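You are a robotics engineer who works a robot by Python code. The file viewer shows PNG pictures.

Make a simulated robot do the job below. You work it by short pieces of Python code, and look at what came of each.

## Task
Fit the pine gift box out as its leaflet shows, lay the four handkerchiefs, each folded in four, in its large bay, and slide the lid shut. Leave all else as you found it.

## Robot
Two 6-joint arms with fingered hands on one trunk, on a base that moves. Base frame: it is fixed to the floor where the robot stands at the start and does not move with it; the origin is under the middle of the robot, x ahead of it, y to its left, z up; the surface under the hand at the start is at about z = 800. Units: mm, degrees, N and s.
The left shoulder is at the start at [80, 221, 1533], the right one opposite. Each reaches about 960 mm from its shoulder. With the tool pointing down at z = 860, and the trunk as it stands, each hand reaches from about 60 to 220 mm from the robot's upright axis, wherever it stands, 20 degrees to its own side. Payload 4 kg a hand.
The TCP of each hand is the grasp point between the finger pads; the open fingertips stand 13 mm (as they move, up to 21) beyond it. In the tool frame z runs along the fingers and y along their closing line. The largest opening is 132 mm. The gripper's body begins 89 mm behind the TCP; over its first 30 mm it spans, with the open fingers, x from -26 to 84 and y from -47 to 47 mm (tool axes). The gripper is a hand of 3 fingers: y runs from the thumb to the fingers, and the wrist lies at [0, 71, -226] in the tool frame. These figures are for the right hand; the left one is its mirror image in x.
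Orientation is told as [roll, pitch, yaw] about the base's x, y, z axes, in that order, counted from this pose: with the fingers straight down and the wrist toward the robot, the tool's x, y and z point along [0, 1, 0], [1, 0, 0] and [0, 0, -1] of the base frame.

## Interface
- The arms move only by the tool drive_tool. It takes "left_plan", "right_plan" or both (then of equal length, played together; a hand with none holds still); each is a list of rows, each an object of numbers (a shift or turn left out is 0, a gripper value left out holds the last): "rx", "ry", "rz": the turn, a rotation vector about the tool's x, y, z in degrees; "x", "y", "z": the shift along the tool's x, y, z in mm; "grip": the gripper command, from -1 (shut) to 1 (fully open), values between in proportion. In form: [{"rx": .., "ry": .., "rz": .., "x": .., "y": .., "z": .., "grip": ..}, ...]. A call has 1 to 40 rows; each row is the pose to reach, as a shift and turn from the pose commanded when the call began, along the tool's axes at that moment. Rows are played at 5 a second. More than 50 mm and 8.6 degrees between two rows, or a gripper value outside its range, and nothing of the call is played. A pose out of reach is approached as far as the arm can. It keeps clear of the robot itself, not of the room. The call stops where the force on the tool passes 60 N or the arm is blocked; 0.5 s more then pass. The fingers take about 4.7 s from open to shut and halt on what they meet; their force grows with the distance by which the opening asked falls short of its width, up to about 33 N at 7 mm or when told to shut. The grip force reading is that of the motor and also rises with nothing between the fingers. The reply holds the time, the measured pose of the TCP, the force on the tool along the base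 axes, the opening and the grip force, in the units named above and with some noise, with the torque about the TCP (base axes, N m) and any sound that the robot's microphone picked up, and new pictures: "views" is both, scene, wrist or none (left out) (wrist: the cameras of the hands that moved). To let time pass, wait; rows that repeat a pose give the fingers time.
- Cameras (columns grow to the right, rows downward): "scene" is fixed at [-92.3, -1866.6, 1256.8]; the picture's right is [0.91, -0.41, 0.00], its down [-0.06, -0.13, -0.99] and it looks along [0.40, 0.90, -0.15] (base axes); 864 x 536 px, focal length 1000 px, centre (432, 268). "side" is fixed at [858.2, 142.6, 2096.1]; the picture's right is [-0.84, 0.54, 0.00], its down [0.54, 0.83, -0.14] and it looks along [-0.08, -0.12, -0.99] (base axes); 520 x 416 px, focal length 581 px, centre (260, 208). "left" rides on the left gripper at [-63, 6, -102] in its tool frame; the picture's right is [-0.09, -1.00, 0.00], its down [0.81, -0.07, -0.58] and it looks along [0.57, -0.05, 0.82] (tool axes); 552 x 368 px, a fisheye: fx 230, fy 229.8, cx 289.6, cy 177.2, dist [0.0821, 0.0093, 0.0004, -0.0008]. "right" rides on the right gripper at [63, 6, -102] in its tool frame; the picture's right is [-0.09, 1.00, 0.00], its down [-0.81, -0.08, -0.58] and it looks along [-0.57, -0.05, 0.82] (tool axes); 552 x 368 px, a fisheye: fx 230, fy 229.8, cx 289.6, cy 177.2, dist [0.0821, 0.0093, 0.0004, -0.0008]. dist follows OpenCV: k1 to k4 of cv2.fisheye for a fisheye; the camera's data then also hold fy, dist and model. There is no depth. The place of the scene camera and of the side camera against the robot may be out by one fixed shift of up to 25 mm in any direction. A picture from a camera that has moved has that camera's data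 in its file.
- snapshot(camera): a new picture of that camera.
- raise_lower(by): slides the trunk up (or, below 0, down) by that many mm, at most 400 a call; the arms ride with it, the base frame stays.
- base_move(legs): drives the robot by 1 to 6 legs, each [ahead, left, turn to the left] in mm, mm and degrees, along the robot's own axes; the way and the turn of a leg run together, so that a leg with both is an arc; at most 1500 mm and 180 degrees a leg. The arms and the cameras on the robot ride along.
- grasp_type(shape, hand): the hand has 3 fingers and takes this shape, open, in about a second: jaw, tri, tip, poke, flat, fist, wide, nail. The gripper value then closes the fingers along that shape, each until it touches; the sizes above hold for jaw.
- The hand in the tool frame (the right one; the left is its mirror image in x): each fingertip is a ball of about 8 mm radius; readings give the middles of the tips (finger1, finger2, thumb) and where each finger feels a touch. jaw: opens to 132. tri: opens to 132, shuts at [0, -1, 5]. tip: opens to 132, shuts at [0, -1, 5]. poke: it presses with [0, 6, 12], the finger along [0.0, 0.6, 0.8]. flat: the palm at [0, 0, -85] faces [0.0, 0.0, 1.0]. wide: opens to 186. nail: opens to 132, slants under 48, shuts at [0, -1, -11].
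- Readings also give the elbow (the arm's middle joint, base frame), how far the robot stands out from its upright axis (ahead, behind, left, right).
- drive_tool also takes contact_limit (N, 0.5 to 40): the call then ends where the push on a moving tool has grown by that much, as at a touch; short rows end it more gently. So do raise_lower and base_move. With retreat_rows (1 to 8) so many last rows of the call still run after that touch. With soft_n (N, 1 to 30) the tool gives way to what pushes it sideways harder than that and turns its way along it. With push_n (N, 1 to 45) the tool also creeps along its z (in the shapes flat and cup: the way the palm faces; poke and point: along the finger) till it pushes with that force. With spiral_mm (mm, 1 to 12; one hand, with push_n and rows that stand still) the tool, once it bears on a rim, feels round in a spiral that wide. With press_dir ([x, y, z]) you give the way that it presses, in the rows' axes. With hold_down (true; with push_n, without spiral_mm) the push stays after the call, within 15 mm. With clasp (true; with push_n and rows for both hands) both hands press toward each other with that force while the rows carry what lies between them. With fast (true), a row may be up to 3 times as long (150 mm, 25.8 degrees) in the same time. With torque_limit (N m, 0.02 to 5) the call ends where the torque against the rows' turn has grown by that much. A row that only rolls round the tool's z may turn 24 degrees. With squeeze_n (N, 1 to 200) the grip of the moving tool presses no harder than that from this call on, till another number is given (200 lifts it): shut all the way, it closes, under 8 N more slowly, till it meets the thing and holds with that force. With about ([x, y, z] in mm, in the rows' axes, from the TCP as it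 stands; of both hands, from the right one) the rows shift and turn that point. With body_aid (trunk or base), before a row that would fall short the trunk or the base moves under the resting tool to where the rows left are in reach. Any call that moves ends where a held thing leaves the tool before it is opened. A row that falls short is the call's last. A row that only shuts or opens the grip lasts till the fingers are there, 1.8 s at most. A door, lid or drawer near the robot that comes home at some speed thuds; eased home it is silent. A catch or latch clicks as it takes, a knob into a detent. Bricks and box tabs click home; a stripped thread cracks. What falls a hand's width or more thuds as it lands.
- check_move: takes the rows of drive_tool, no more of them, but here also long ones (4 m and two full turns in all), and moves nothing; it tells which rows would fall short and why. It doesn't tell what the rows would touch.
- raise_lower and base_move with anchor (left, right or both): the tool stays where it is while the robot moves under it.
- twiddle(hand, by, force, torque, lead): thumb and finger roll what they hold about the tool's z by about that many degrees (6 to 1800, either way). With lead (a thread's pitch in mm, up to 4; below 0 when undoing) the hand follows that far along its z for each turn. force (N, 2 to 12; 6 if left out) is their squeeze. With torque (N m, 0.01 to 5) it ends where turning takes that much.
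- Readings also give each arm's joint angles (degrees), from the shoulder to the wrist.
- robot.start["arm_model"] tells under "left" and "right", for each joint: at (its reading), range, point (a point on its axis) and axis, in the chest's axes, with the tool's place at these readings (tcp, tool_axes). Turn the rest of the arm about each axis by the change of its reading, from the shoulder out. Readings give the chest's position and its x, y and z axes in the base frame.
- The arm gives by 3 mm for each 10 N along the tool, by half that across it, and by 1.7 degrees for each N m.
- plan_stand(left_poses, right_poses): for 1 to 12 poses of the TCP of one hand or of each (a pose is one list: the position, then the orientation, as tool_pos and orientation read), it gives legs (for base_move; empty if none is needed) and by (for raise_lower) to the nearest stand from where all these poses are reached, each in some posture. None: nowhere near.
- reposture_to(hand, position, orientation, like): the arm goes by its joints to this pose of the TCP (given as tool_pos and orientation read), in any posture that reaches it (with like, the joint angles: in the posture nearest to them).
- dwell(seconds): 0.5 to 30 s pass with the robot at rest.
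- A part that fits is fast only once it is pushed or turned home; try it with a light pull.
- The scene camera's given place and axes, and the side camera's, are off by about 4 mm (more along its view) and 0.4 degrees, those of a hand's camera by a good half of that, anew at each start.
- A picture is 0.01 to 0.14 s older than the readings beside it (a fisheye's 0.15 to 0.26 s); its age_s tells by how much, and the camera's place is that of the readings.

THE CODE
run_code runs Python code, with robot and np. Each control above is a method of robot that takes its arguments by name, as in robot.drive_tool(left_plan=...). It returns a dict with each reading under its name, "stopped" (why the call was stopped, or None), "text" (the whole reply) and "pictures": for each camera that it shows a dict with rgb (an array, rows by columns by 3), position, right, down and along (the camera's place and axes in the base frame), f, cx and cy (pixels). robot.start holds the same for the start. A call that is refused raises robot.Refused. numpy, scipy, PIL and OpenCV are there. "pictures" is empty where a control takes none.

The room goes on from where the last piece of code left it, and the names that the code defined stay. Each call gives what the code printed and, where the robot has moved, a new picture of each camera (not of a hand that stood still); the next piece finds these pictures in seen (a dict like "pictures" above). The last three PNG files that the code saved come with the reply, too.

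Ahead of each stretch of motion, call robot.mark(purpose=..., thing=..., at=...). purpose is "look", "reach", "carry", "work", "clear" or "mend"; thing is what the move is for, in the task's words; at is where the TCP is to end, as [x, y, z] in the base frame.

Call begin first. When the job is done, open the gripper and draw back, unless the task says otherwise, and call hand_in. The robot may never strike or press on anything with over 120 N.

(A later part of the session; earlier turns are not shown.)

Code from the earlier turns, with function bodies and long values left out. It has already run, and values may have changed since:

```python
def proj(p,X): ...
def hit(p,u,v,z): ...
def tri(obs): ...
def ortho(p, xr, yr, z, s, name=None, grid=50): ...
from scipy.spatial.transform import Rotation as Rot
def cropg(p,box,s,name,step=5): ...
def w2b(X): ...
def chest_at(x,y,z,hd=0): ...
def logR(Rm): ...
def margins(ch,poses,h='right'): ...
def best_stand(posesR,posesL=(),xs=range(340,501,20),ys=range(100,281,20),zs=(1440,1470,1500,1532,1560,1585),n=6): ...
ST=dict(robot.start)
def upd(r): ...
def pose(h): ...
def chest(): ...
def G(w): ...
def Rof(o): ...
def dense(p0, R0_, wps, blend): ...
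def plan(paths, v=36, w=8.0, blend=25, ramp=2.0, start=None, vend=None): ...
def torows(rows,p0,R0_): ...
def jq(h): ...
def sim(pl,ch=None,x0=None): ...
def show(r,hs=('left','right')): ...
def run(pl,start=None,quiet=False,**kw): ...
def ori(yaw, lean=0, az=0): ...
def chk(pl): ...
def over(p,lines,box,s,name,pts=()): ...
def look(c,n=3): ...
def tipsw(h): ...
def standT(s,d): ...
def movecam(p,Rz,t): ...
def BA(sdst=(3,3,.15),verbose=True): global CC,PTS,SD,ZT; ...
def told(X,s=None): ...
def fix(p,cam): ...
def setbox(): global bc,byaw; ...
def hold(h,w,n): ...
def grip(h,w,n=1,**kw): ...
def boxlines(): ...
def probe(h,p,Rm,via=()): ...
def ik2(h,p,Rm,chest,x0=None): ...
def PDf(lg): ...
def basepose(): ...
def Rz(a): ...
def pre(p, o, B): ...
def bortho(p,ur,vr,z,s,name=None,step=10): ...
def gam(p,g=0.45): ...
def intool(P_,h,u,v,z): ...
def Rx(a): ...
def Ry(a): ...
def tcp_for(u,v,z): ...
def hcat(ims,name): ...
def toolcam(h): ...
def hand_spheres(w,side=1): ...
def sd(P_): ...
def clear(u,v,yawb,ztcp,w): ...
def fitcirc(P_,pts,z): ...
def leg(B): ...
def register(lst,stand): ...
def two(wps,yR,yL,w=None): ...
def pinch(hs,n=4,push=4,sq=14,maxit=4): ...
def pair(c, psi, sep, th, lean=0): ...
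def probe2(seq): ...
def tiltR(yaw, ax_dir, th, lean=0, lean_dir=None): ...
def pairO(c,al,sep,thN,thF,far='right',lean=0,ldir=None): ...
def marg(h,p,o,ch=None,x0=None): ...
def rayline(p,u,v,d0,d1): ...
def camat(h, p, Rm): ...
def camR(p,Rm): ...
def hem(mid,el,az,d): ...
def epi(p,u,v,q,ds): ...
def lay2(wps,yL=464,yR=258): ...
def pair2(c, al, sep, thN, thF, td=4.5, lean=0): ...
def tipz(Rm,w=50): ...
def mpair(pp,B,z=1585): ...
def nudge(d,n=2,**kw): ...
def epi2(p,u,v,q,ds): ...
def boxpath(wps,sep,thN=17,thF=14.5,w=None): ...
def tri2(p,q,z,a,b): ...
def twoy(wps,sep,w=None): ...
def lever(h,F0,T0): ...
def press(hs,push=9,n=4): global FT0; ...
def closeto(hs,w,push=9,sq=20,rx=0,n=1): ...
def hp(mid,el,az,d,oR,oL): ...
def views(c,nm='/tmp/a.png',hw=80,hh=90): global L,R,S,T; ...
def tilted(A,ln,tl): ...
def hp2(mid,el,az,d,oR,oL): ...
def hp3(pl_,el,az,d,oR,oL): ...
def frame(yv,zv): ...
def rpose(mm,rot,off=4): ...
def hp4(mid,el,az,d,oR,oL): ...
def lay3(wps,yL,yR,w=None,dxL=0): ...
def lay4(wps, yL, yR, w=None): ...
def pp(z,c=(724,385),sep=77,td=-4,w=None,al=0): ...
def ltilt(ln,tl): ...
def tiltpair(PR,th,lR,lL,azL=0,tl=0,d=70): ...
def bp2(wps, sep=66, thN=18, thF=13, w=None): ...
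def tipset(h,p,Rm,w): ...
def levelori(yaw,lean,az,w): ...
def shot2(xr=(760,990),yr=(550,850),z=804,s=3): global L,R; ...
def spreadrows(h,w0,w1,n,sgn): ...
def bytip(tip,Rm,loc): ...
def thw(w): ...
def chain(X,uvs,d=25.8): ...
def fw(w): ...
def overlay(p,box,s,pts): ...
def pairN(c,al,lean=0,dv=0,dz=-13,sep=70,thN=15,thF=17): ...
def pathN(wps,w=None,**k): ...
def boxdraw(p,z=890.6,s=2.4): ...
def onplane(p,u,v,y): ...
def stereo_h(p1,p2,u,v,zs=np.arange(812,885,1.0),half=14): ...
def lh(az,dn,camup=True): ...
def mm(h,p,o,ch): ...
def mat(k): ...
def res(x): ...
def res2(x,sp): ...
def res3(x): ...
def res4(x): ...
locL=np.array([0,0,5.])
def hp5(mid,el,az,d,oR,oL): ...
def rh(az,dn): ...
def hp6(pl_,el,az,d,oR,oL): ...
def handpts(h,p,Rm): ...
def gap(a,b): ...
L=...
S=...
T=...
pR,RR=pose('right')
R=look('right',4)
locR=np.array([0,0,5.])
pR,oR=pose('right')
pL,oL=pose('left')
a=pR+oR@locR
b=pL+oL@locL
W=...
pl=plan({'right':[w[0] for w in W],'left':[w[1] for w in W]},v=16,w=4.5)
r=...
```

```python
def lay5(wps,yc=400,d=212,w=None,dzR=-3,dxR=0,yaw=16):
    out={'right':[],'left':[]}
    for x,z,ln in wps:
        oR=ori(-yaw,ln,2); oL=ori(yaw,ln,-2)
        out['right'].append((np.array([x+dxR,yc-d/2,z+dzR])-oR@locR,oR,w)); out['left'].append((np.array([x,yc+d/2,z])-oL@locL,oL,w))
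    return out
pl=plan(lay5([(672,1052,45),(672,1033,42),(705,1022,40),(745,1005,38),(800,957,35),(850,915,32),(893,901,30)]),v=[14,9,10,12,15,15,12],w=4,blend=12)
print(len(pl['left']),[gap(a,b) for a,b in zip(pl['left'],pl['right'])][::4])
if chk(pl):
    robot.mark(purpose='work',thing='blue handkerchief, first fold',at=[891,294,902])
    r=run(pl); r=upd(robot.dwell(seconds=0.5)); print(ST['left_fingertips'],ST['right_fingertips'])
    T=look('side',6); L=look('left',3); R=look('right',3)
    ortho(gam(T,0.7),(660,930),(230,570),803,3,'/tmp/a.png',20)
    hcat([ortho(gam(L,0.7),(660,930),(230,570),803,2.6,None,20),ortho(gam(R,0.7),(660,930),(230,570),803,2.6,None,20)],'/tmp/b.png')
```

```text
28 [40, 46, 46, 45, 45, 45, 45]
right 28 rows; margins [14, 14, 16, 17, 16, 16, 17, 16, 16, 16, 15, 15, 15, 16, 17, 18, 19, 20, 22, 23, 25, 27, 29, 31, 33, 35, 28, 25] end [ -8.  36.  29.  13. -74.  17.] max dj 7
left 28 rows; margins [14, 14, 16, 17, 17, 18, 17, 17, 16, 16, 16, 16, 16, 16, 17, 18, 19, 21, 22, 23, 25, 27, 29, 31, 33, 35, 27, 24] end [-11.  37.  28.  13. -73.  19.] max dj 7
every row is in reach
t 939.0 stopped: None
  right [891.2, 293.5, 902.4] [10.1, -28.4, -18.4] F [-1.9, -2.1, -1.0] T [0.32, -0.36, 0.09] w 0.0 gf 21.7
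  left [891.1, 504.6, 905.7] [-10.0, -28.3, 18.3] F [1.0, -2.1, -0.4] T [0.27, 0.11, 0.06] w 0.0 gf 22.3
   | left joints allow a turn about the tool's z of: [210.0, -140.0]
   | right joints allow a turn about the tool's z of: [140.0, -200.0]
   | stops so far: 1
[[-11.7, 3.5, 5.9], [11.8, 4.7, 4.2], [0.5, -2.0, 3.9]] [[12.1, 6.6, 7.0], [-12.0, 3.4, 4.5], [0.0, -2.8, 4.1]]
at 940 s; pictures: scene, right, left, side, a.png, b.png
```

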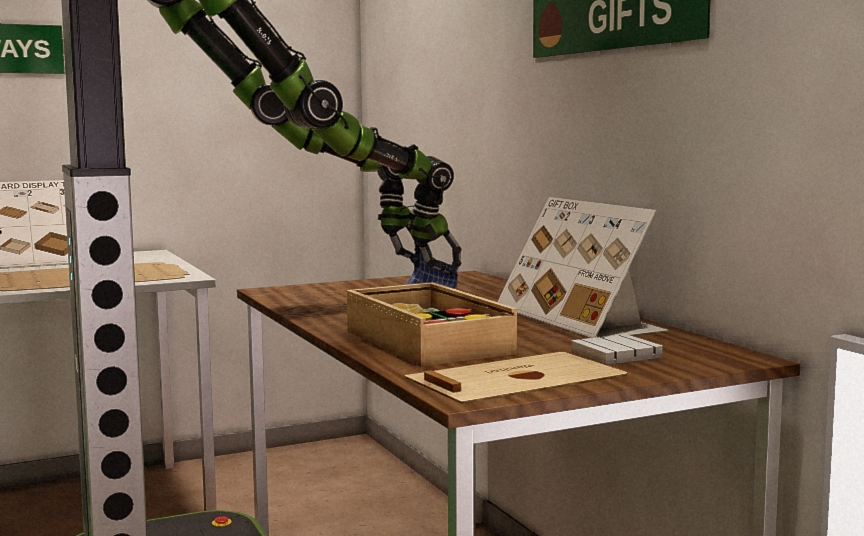

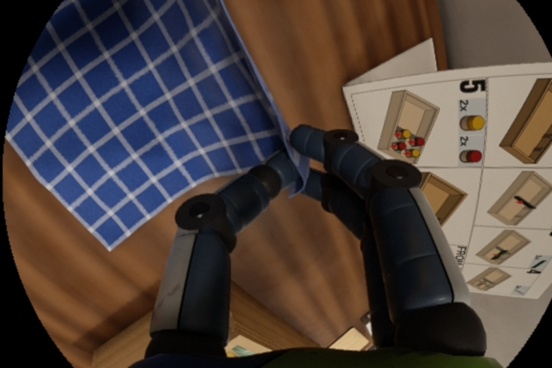

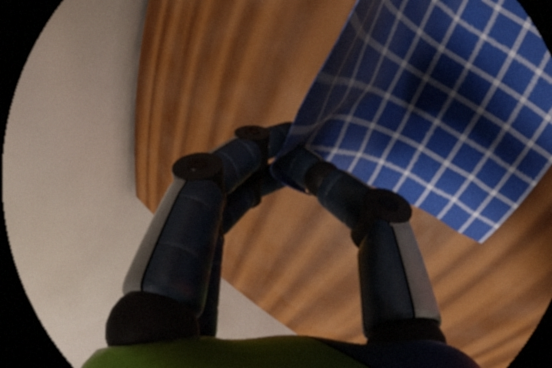

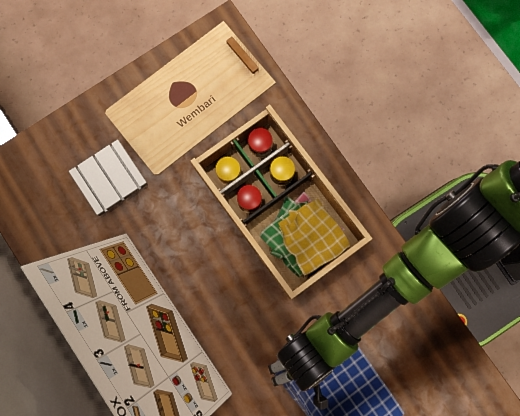

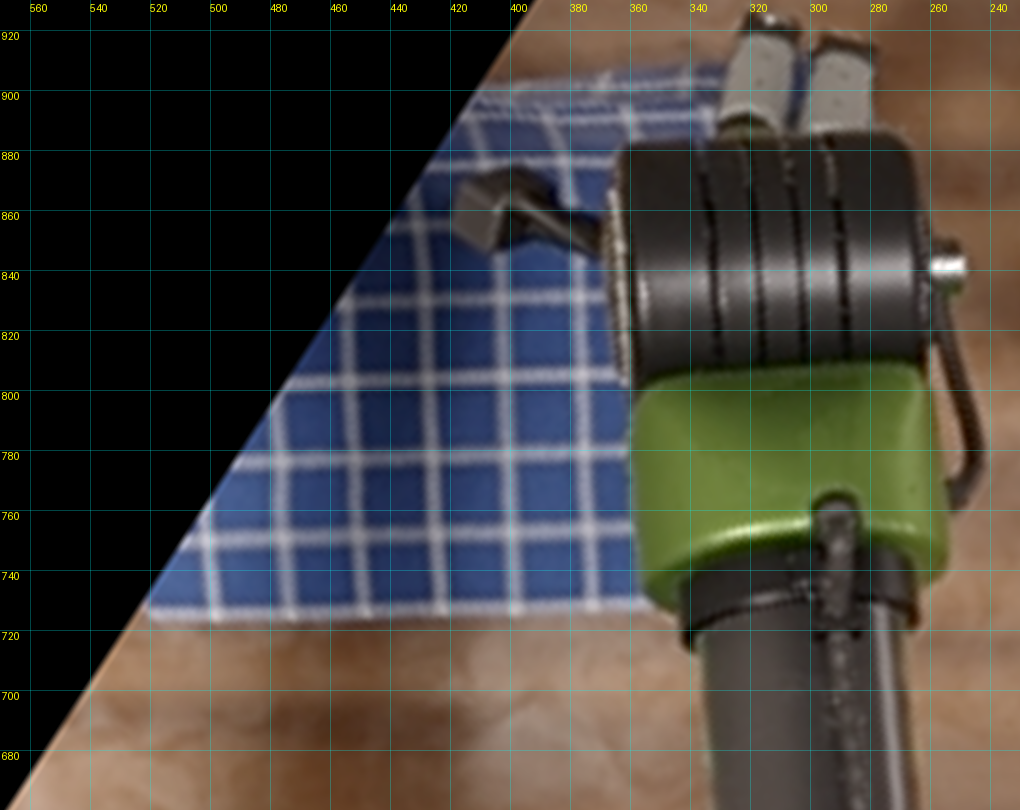

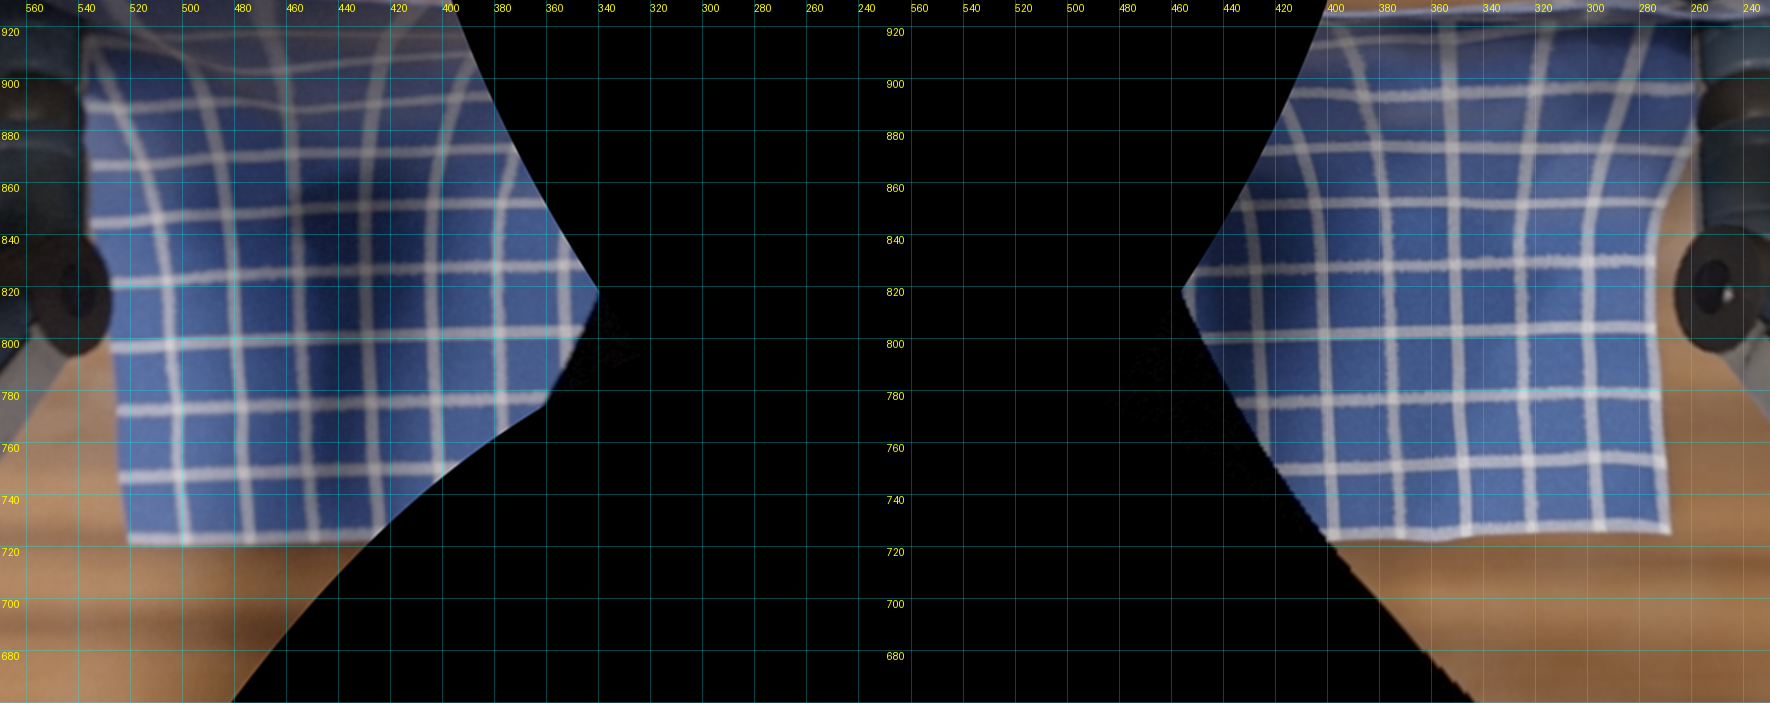

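```python
pl=plan(lay5([(853,900,29),(803,880,27),(764,850,24),(739,827,21)],yc=395,d=214,dzR=0,dxR=4,yaw=12),v=[13,15,13,9],w=4,blend=12)
print(len(pl['left']),[gap(a,b) for a,b in zip(pl['left'],pl['right'])][::4])
if chk(pl):
    robot.mark(purpose='work',thing='blue handkerchief, first fold',at=[741,288,831])
    r=run(pl); print(ST['left_fingertips'],ST['right_fingertips'])
    T=look('side',6); L=look('left',3); R=look('right',3)
    hcat([ortho(gam(L,0.7),(660,930),(230,570),808,2.6,None,20),ortho(gam(R,0.7),(660,930),(230,570),808,2.6,None,20)],'/tmp/b.png')
```

```text
17 [43, 43, 43, 42, 42]
right 17 rows; margins [30, 34, 32, 30, 29, 28, 27, 27, 27, 27, 27, 28, 28, 28, 28, 29, 29] end [-10.  15.  52.  12. -84.  18.] max dj 5
left 17 rows; margins [28, 33, 33, 31, 30, 29, 28, 28, 28, 28, 28, 29, 29, 29, 30, 30, 30] end [-15.  16.  51.  13. -83.  22.] max dj 5
every row is in reach
t 943.3 stopped: None
  right [740.0, 287.9, 832.4] [5.2, -20.5, -12.8] F [-1.5, 0.4, -0.3] T [0.33, -0.24, 0.03] w 0.0 gf 22.5
  left [736.9, 502.0, 832.2] [-5.5, -20.9, 13.2] F [1.3, -3.7, -0.1] T [0.18, 0.14, 0.03] w 0.0 gf 22.1
   | left joints allow a turn about the tool's z of: [210.0, -130.0]
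   | right joints allow a turn about the tool's z of: [140.0, -200.0]
   | stops so far: 1
[[-11.7, 3.5, 5.9], [11.8, 4.7, 4.2], [0.0, -1.7, 3.3]] [[12.1, 6.6, 7.0], [-12.0, 3.4, 4.5], [0.0, -2.8, 4.1]]
at 943 s; pictures: scene, right, left, side, b.png
```

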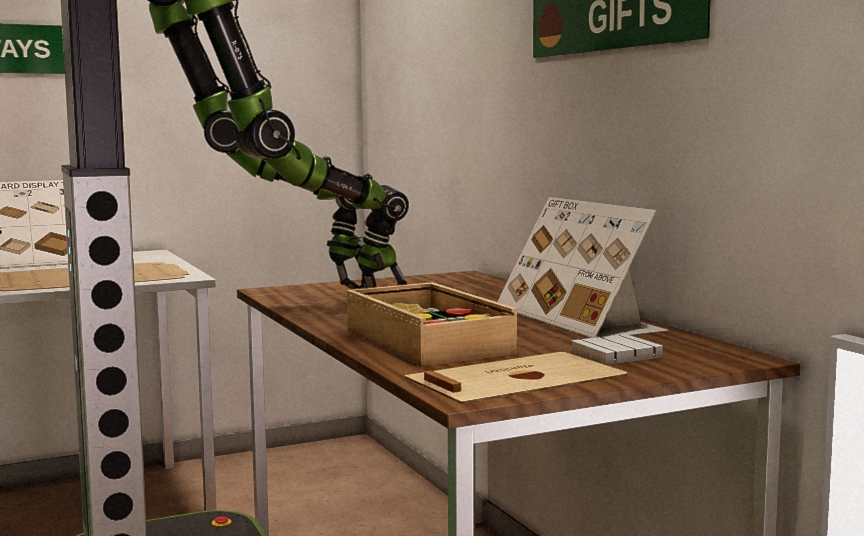

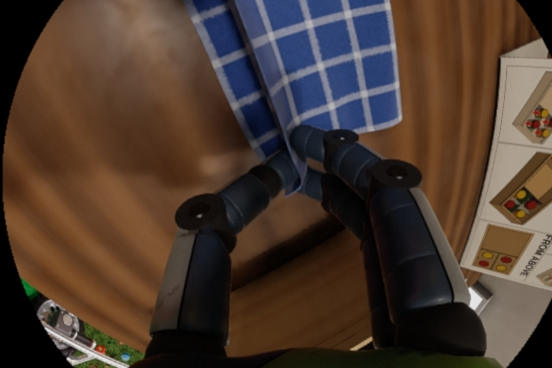

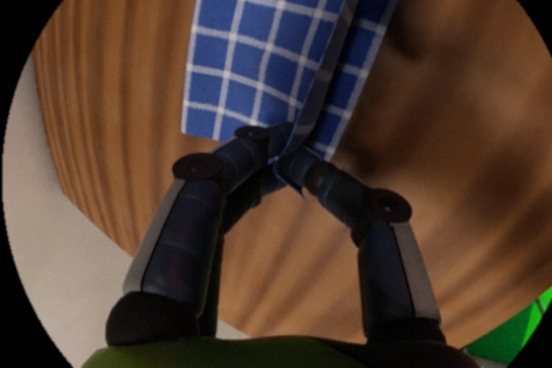

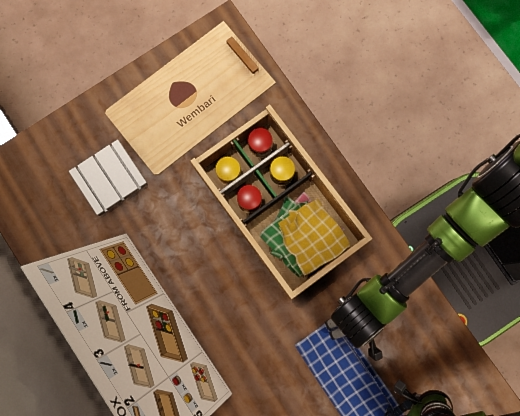

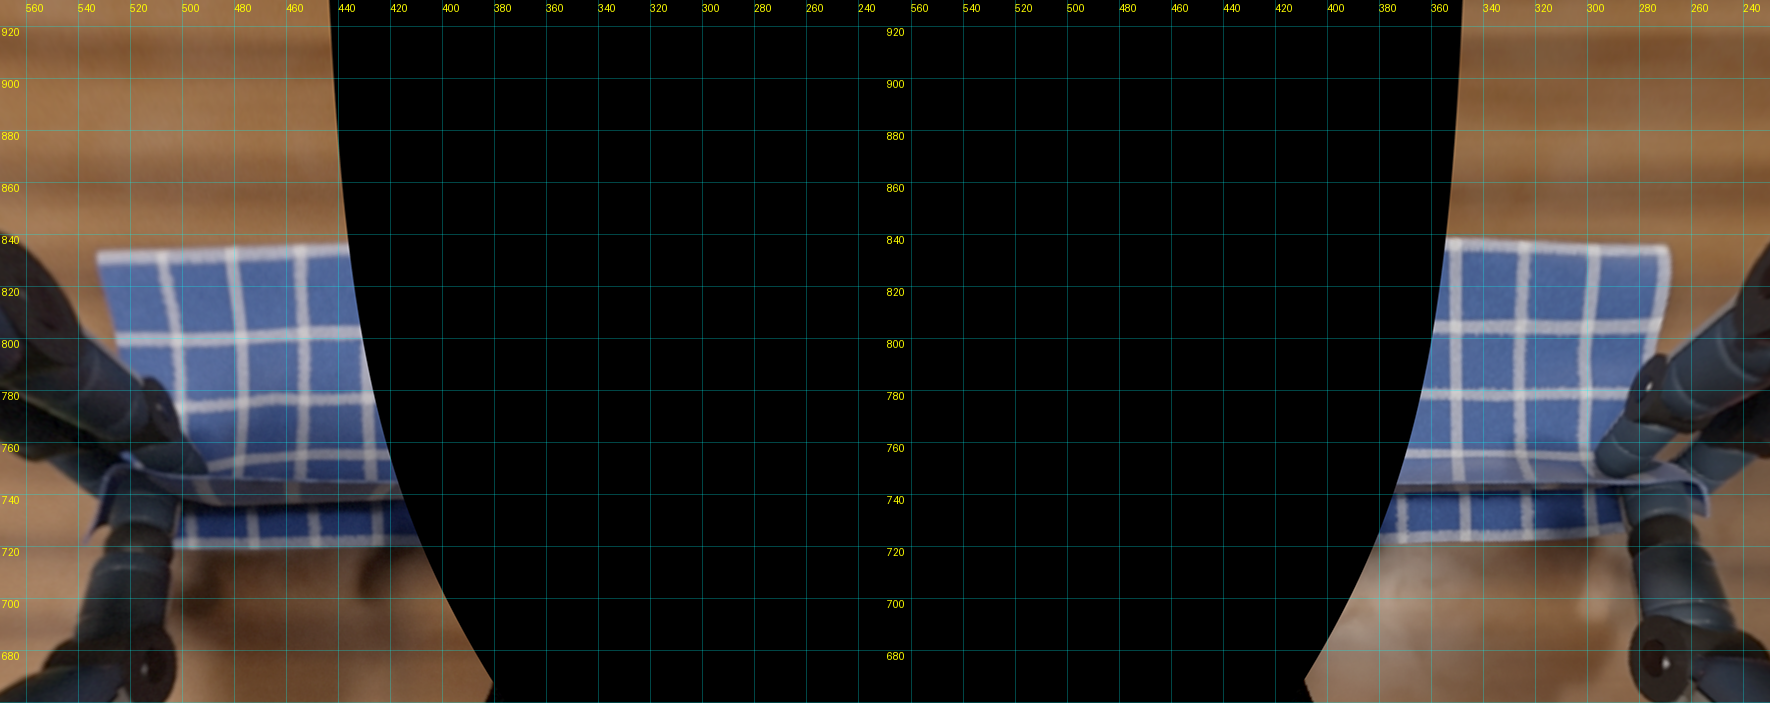

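```python
robot.mark(purpose='clear',thing='blue handkerchief',at=[715,290,880])
a=lay5([(736,827,21)],yc=395,d=214,dzR=0,dxR=4,yaw=12,w=14); b=lay5([(724,827,20)],yc=395,d=216,dzR=0,dxR=4,yaw=12,w=32)
pl=plan({h:a[h]+b[h] for h in a},v=[1.2,3.5],ramp=0.01,blend=1); print(len(pl['left']))
if chk(pl):
    r=run(pl,quiet=True); print(r['stopped'],ST['left_grip_width'],ST['right_grip_width'])
    L=look('left',3); R=look('right',3)
    hcat([cropg(gam(L,0.6),(160,0,420,260),3.5,None,20),cropg(gam(R,0.6),(170,0,430,260),3.5,None,20)],'/tmp/b.png')
print([marg('left',(812,395,z),ori(90,ln,180),x0=np.array([-15,16,51,13,-60,100.])) for z,ln in ((815,0),(890,15),(1030,15))])
```

```text
6
right 6 rows; margins [29, 29, 28, 28, 27, 27] end [-11.  13.  55.  12. -86.  18.] max dj 2
left 6 rows; margins [30, 30, 30, 29, 29, 28] end [-15.  14.  54.  13. -85.  22.] max dj 2
every row is in reach
None 32.0 33.3
[-99, -99, 26]
at 946 s; pictures: scene, right, left, side, b.png
```

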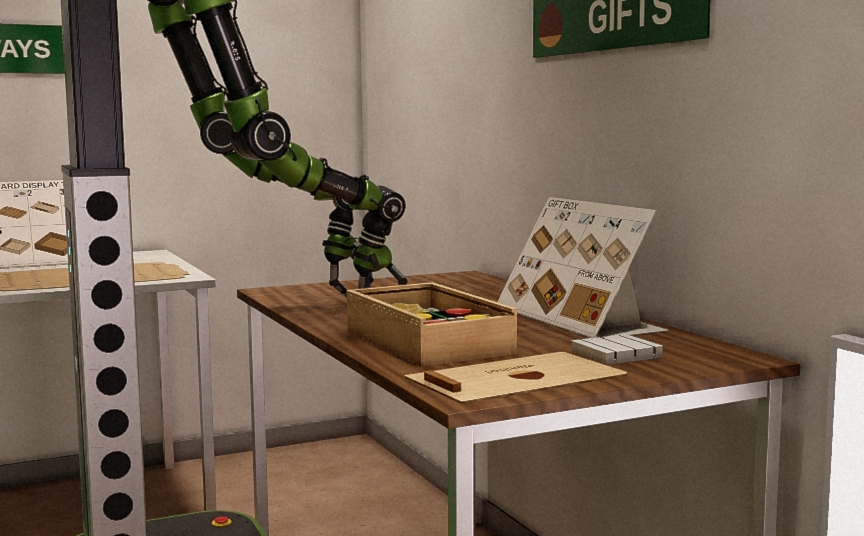

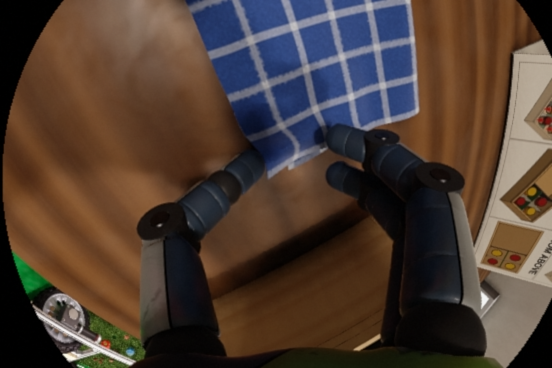

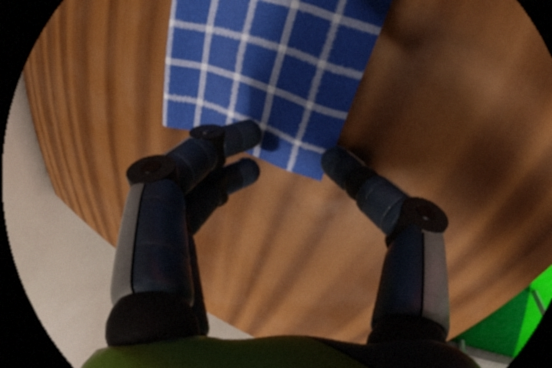

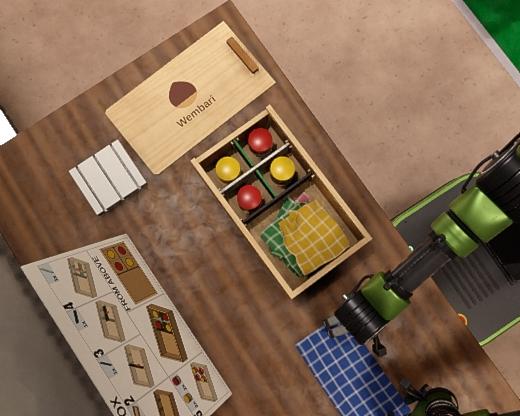

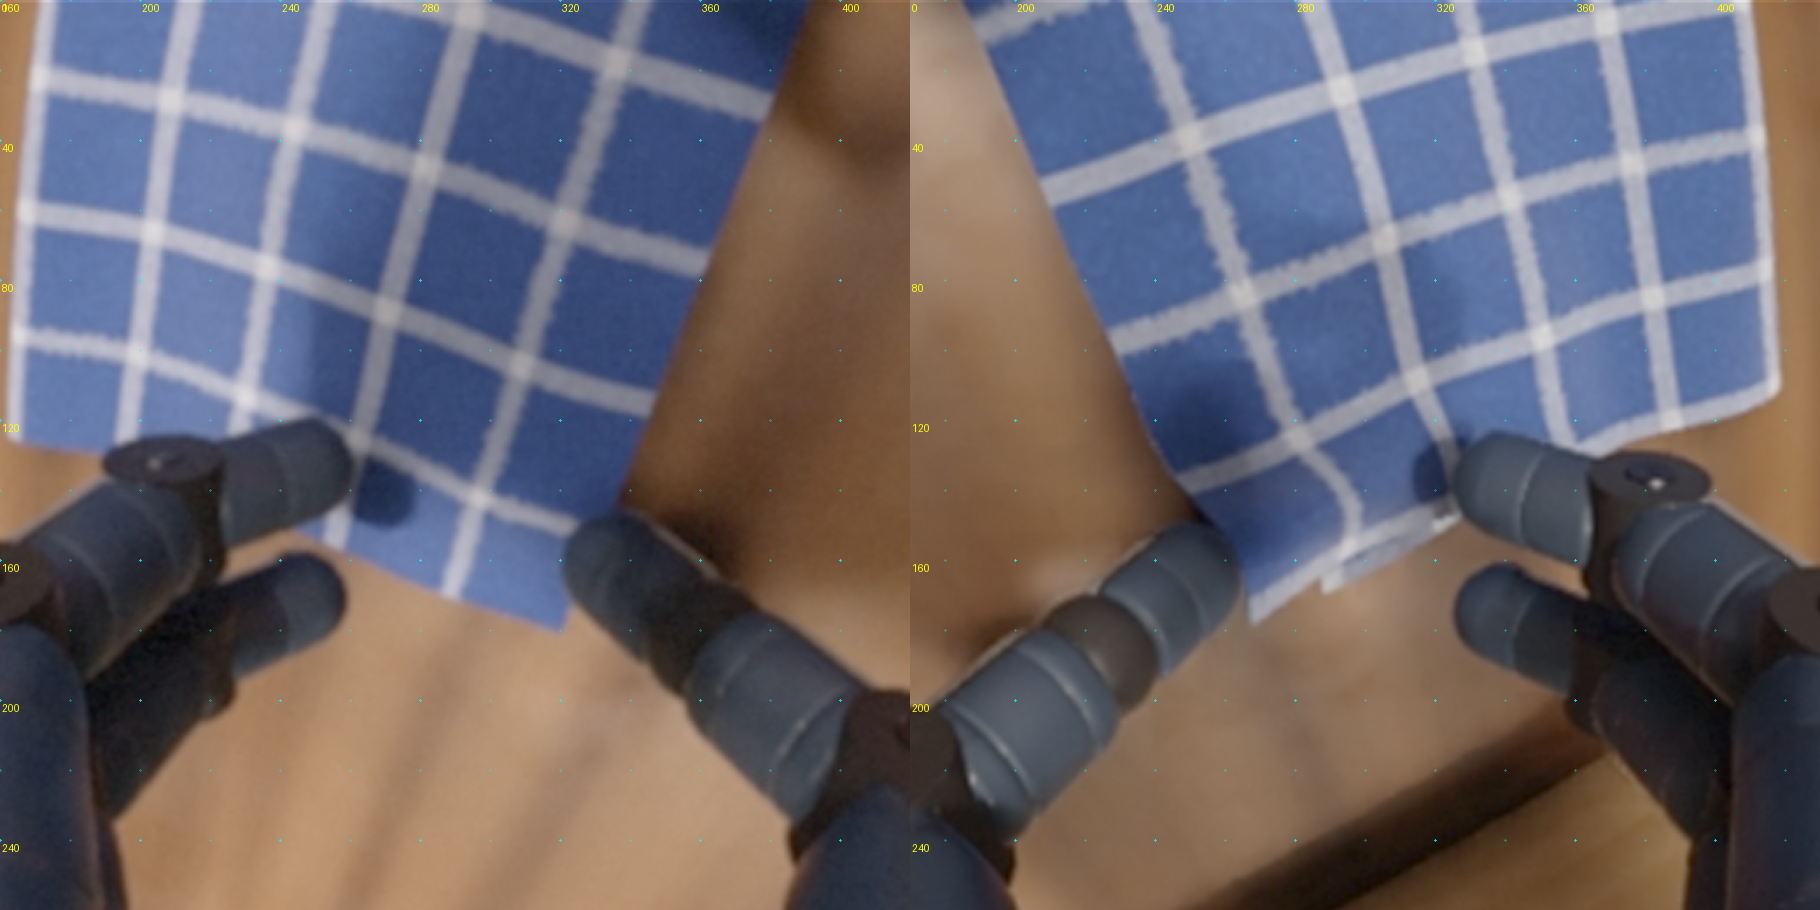

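```python
x0L=np.array([-15,16,51,13,-60,100.]); x0R=np.array([-11,13,55,12,-60,100.])
for B,cz in (((220,412),1520),((220,412),1480),((286,412),1584),((286,412),1540),((300,380),1584),((320,380),1584),((286,340),1584),((286,340),1560)):
    ch=chest_at(B[0],B[1],cz,0)
    print(B,cz,[marg('left',(812,395,z),ori(90,ln,180),ch,x0L) for z,ln in ((815,0),(832,15),(890,15),(1030,15))],[marg('right',(742,395,z),ori(-90,17,0),ch,x0R) for z in (866,1015)])
```

```text
(220, 412) 1520 [15, -99, 8, 16] [35, 32]
(220, 412) 1480 [40, -99, 31, 12] [34, 26]
(286, 412) 1584 [8, -99, 26, 20] [28, 25]
(286, 412) 1540 [43, 8, 34, 15] [26, 25]
(300, 380) 1584 [31, -99, 37, 17] [29, 25]
(320, 380) 1584 [40, -99, 36, 16] [26, 22]
(286, 340) 1584 [30, -99, 35, 14] [34, 30]
(286, 340) 1560 [42, -99, 30, 11] [32, 30]
at 946 s; pictures: none, as the robot has not moved
```

```python
pR,oR=pose('right'); pL,oL=pose('left')
robot.mark(purpose='reach',thing='blue handkerchief, middle of the strip',at=[812,397,815])
pl=plan({'right':[(pR+[-12,0,5],oR,34),(pR+[-18,2,50],ori(-24,20,2),40),((625,410,900),ori(-86,20,0),48)],
         'left':[(pL+[-10,0,6],oL,34),(pL+[-8,-2,45],ori(26,16,-2),40),((746,469,875),ori(90,0,0),40)]},v=[8,18,28],w=8,blend=8)
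print([gap(a,b) for a,b in zip(pl['left'],pl['right'])])
if chk(pl):
    r=run(pl,quiet=True)
    r=upd(robot.base_move(legs=[leg((286,340,0))])); show(r); print(basepose())
    T=look('side',4); L=look('left',3); R=look('right',3)
    hcat([ortho(gam(L,0.7),(660,900),(230,570),808,2.6,None,20),ortho(gam(R,0.7),(660,900),(230,570),808,2.6,None,20)],'/tmp/b.png')
    ortho(gam(T,0.7),(660,900),(230,570),808,3,'/tmp/a.png',20)
```

```text
[45, 45, 45, 48, 52, 49, 48, 50, 41, 35, 33, 35, 40, 45, 47]
right 15 rows; margins [27, 26, 24, 22, 20, 21, 24, 27, 29, 27, 26, 24, 22, 21, 21] end [-30. -11.  91.  35. -51.  93.] max dj 8
left 15 rows; margins [28, 27, 25, 22, 20, 21, 23, 25, 27, 30, 33, 37, 40, 43, 43] end [-12.  17.  56.  42. -70.  88.] max dj 6
every row is in reach
t 951.1 stopped: None
  left [811.6, 396.2, 875.2] [0.2, 0.4, 89.7] F [0.1, 0.4, 0.0] T [-0.05, 0.03, 0.0] w 38.7 gf 0.1
  right [690.4, 338.0, 901.1] [20.0, -1.3, -86.2] F [-1.2, -1.8, -1.1] T [0.25, -0.25, 0.04] w 48.3 gf 0.0
   | stops so far: 1
[283.7 337.8  -0.2]
at 951 s; pictures: scene, right, left, side, b.png, a.png
```

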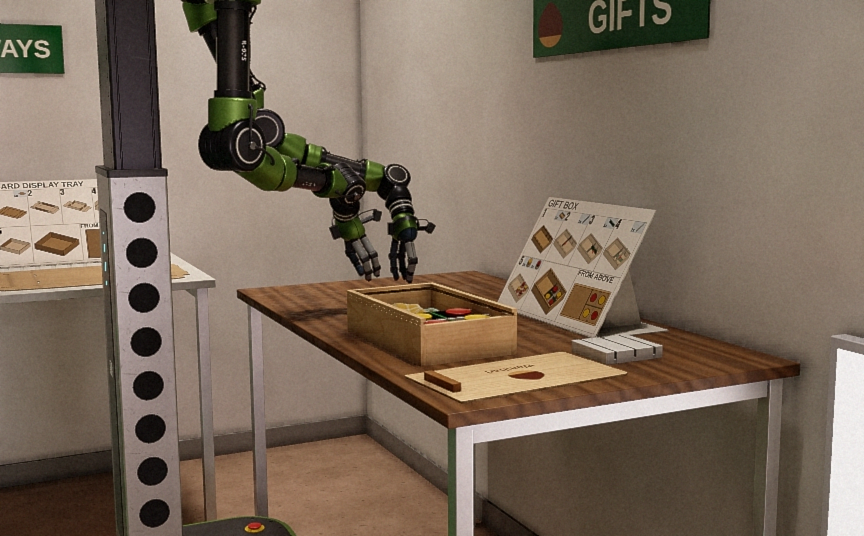

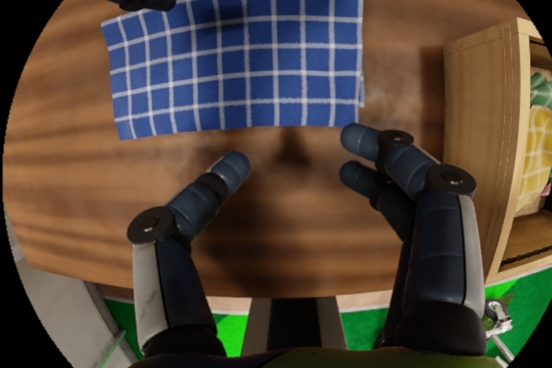

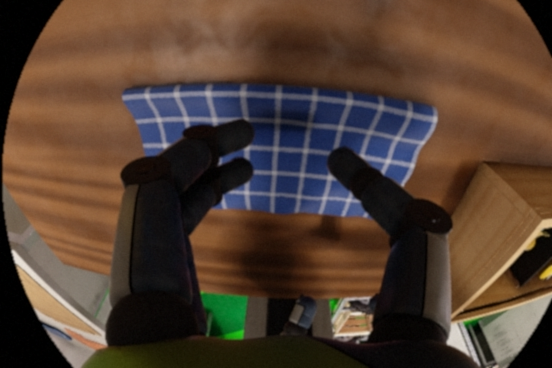

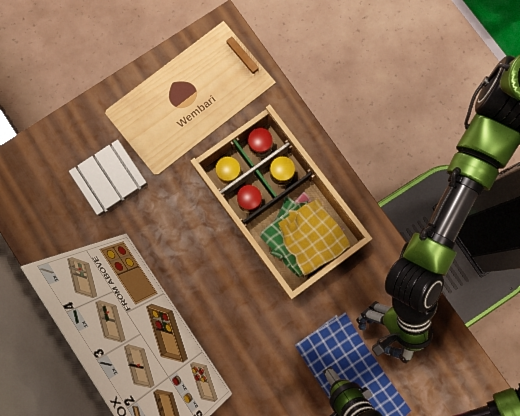

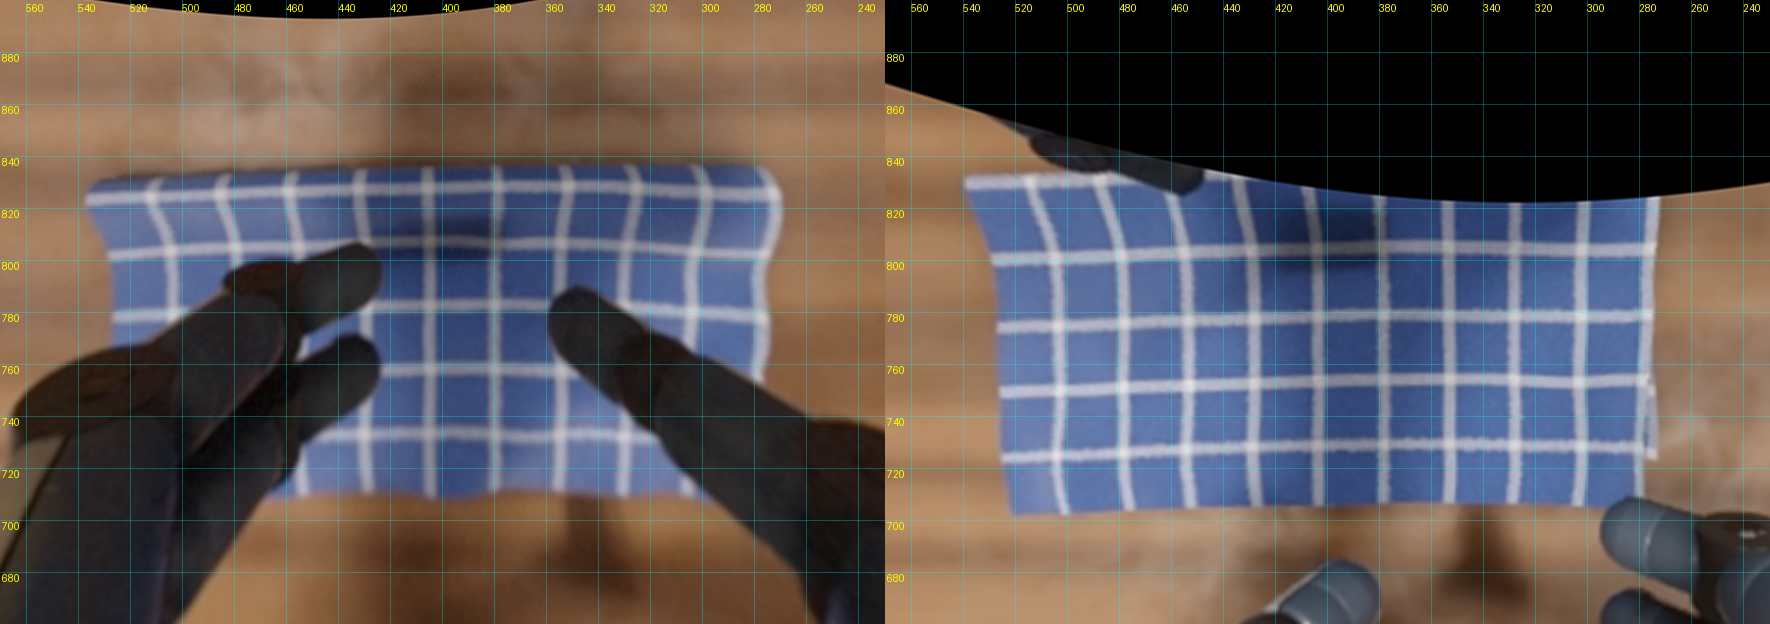

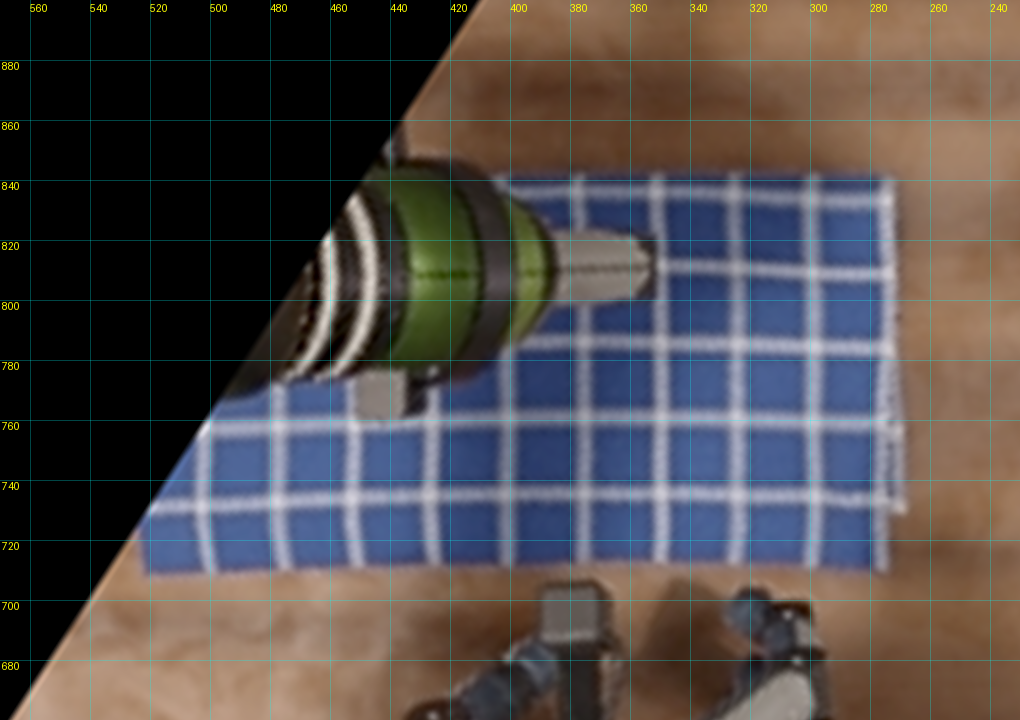

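```python
oL=ori(90.5,0,0)@Rot.from_rotvec([np.radians(0.8),0,0]).as_matrix()
pl=plan({'left':[((808.5,402,835),oL,40),((808.5,402,817.5),oL,40)]},v=[16,7],blend=4)
if chk(pl):
    r=run(pl,quiet=True)
    robot.mark(purpose='work',thing='blue handkerchief, second fold',at=[808,402,815])
    r=press(['left'],push=9,n=3); print([t.round(1) for t in tipsw('left')])
    r=closeto(['left'],0,9,22,n=5)
    if ST['left_finger_force']<8: r=closeto(['left'],0,8,22,n=3)
    shot2(xr=(680,880),yr=(260,540),z=806)
```

```text
left 8 rows; margins [44, 45, 43, 38, 35, 32, 29, 28] end [-11.  25.  32.  49. -59.  74.] max dj 5
every row is in reach
left z 814.3 Fz, lever x, lever y(+fingers) (13.6, -2, 11) None [[-11.6, 27.6, 5.0], [12.1, 27.3, 5.2], [0.5, -29.4, 4.2]]
[array([822.4, 428.3, 809.1]), array([798.7, 427.7, 809. ]), array([811. , 371.2, 810.3])]
left z 814.4 w 0.0 gf 21.7 (8.4, -1, -5) None [[-12.1, 3.9, 5.4], [11.5, 4.4, 5.5], [-0.4, -9.9, 3.5]]
at 958 s; pictures: scene, left, side, a.png, b.png
```

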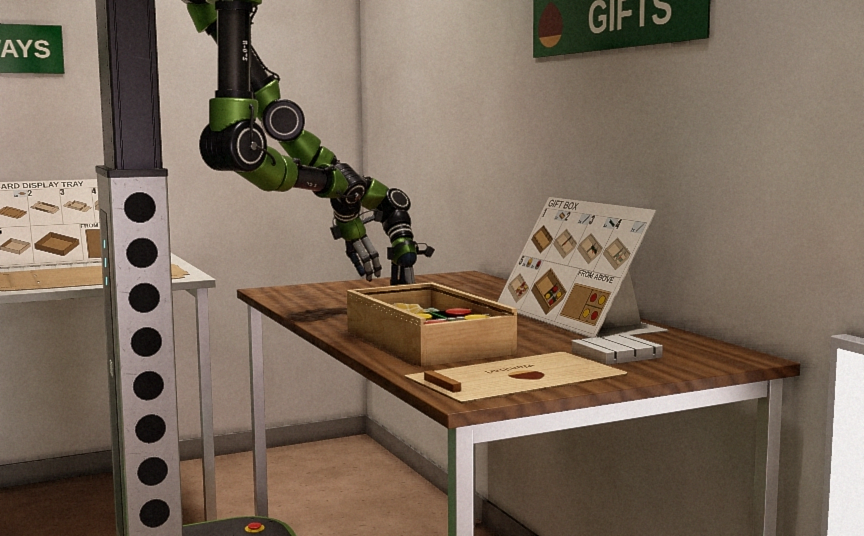

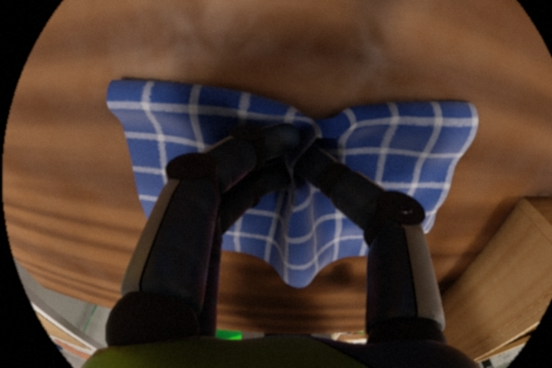

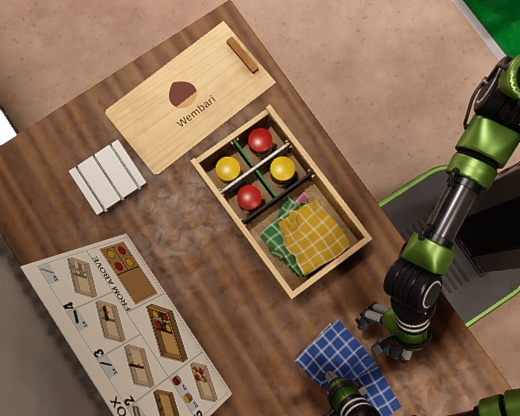

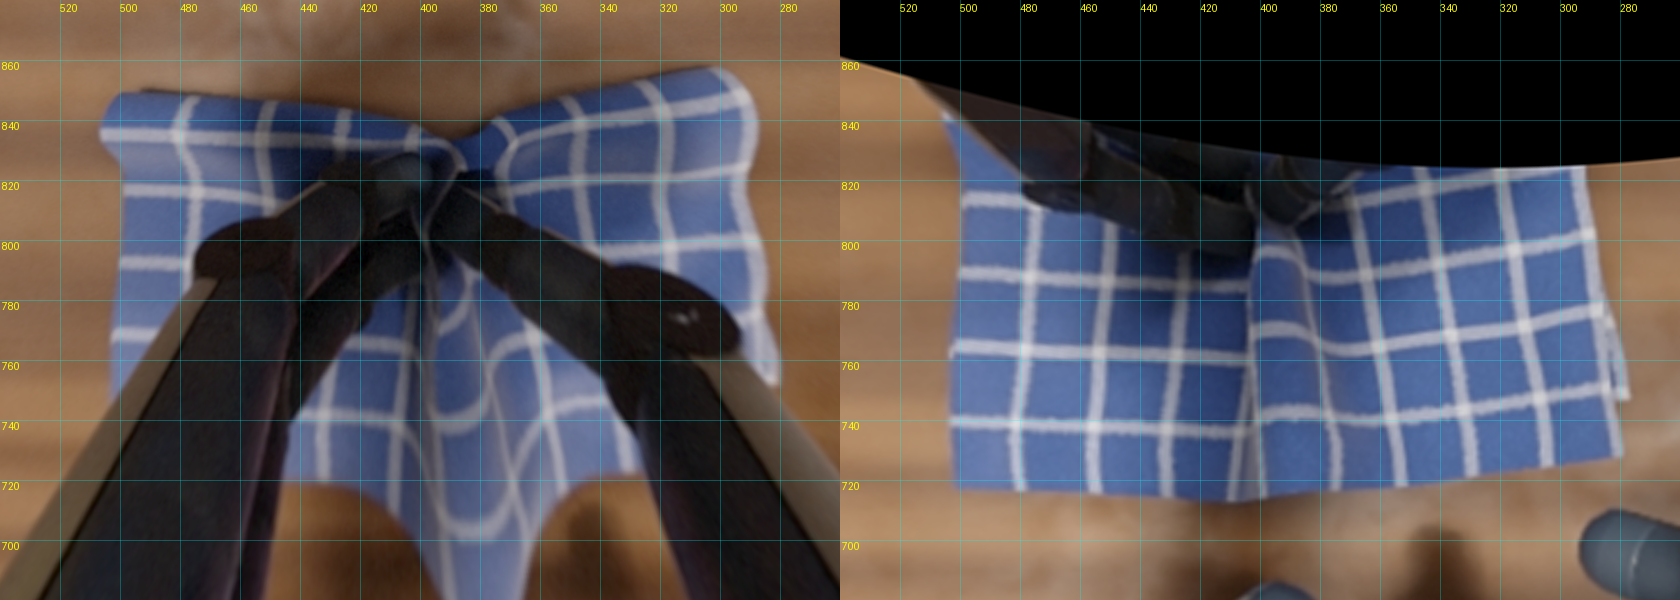

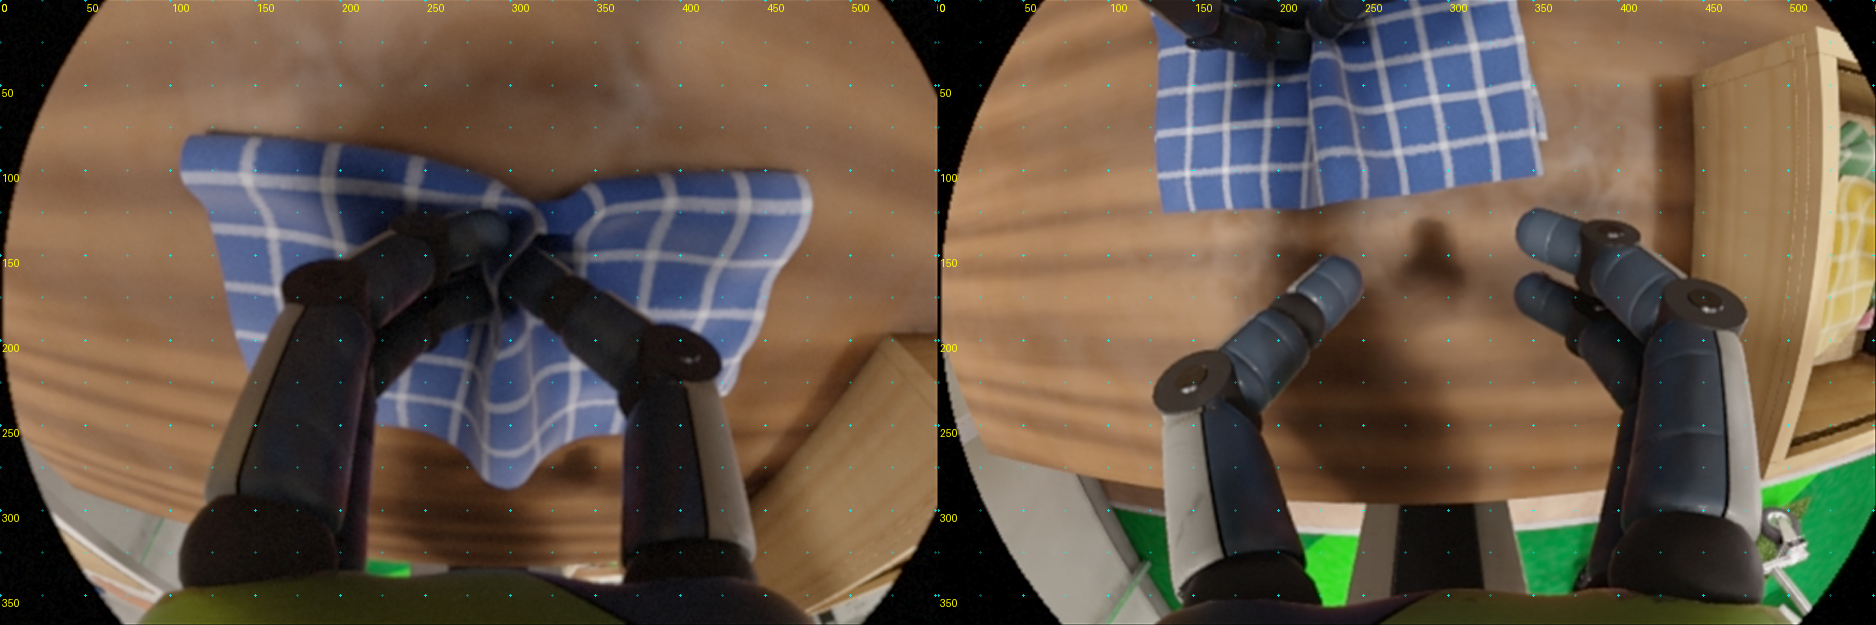

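```python
robot.mark(purpose='work',thing='blue handkerchief, second fold',at=[808,401,890])
pl=plan({'left':[((809,401.5,840),ori(90.5,4,180),None),((809,401,890),ori(90.5,15,180),None)],'right':[((693,358,905),ori(-88,19,0),48),((704,396,912),ori(-90,18,0),48)]},v=[8,12],w=3,blend=8)
print([gap(a,b) for a,b in zip(pl['left'],pl['right'])])
if chk(pl):
    r=run(pl); print(ST['left_fingertips']); shot2(xr=(680,880),yr=(260,540),z=860)
    S=look('scene'); c1=np.ravel(proj(S,np.array([760,400,860.])))
    cropg(gam(S,0.7),(c1[0]-45,c1[1]-45,c1[0]+45,c1[1]+15),12,'/tmp/c.png',5)
```

```text
[67, 64, 60, 56, 53, 50, 45, 40, 37, 37]
left 10 rows; margins [26, 28, 31, 33, 35, 35, 35, 35, 35, 35] end [-10.  28.  39.  43. -78.  93.] max dj 3
right 10 rows; margins [21, 22, 22, 23, 24, 25, 26, 27, 27, 28] end [-37.  -4.  87.  30. -48. 107.] max dj 2
every row is in reach
t 960.8 stopped: None
  left [807.5, 401.6, 886.6] [15.2, -0.1, 90.4] F [-0.5, 0.7, 0.1] T [-0.1, -0.09, 0.04] w 0.0 gf 21.6
  right [704.2, 396.1, 912.0] [17.9, -0.1, -90.0] F [-1.1, -2.5, -1.2] T [0.36, -0.23, 0.05] w 48.3 gf 0.1
   | left joints allow a turn about the tool's z of: [20.0, -60.0]
   | right joints allow a turn about the tool's z of: [30.0, -110.0]
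   | stops so far: 1
[[-12.1, 3.9, 5.4], [11.5, 4.4, 5.5], [0.9, -9.3, 3.7]]
at 961 s; pictures: scene, right, left, side, a.png, b.png, c.png
```

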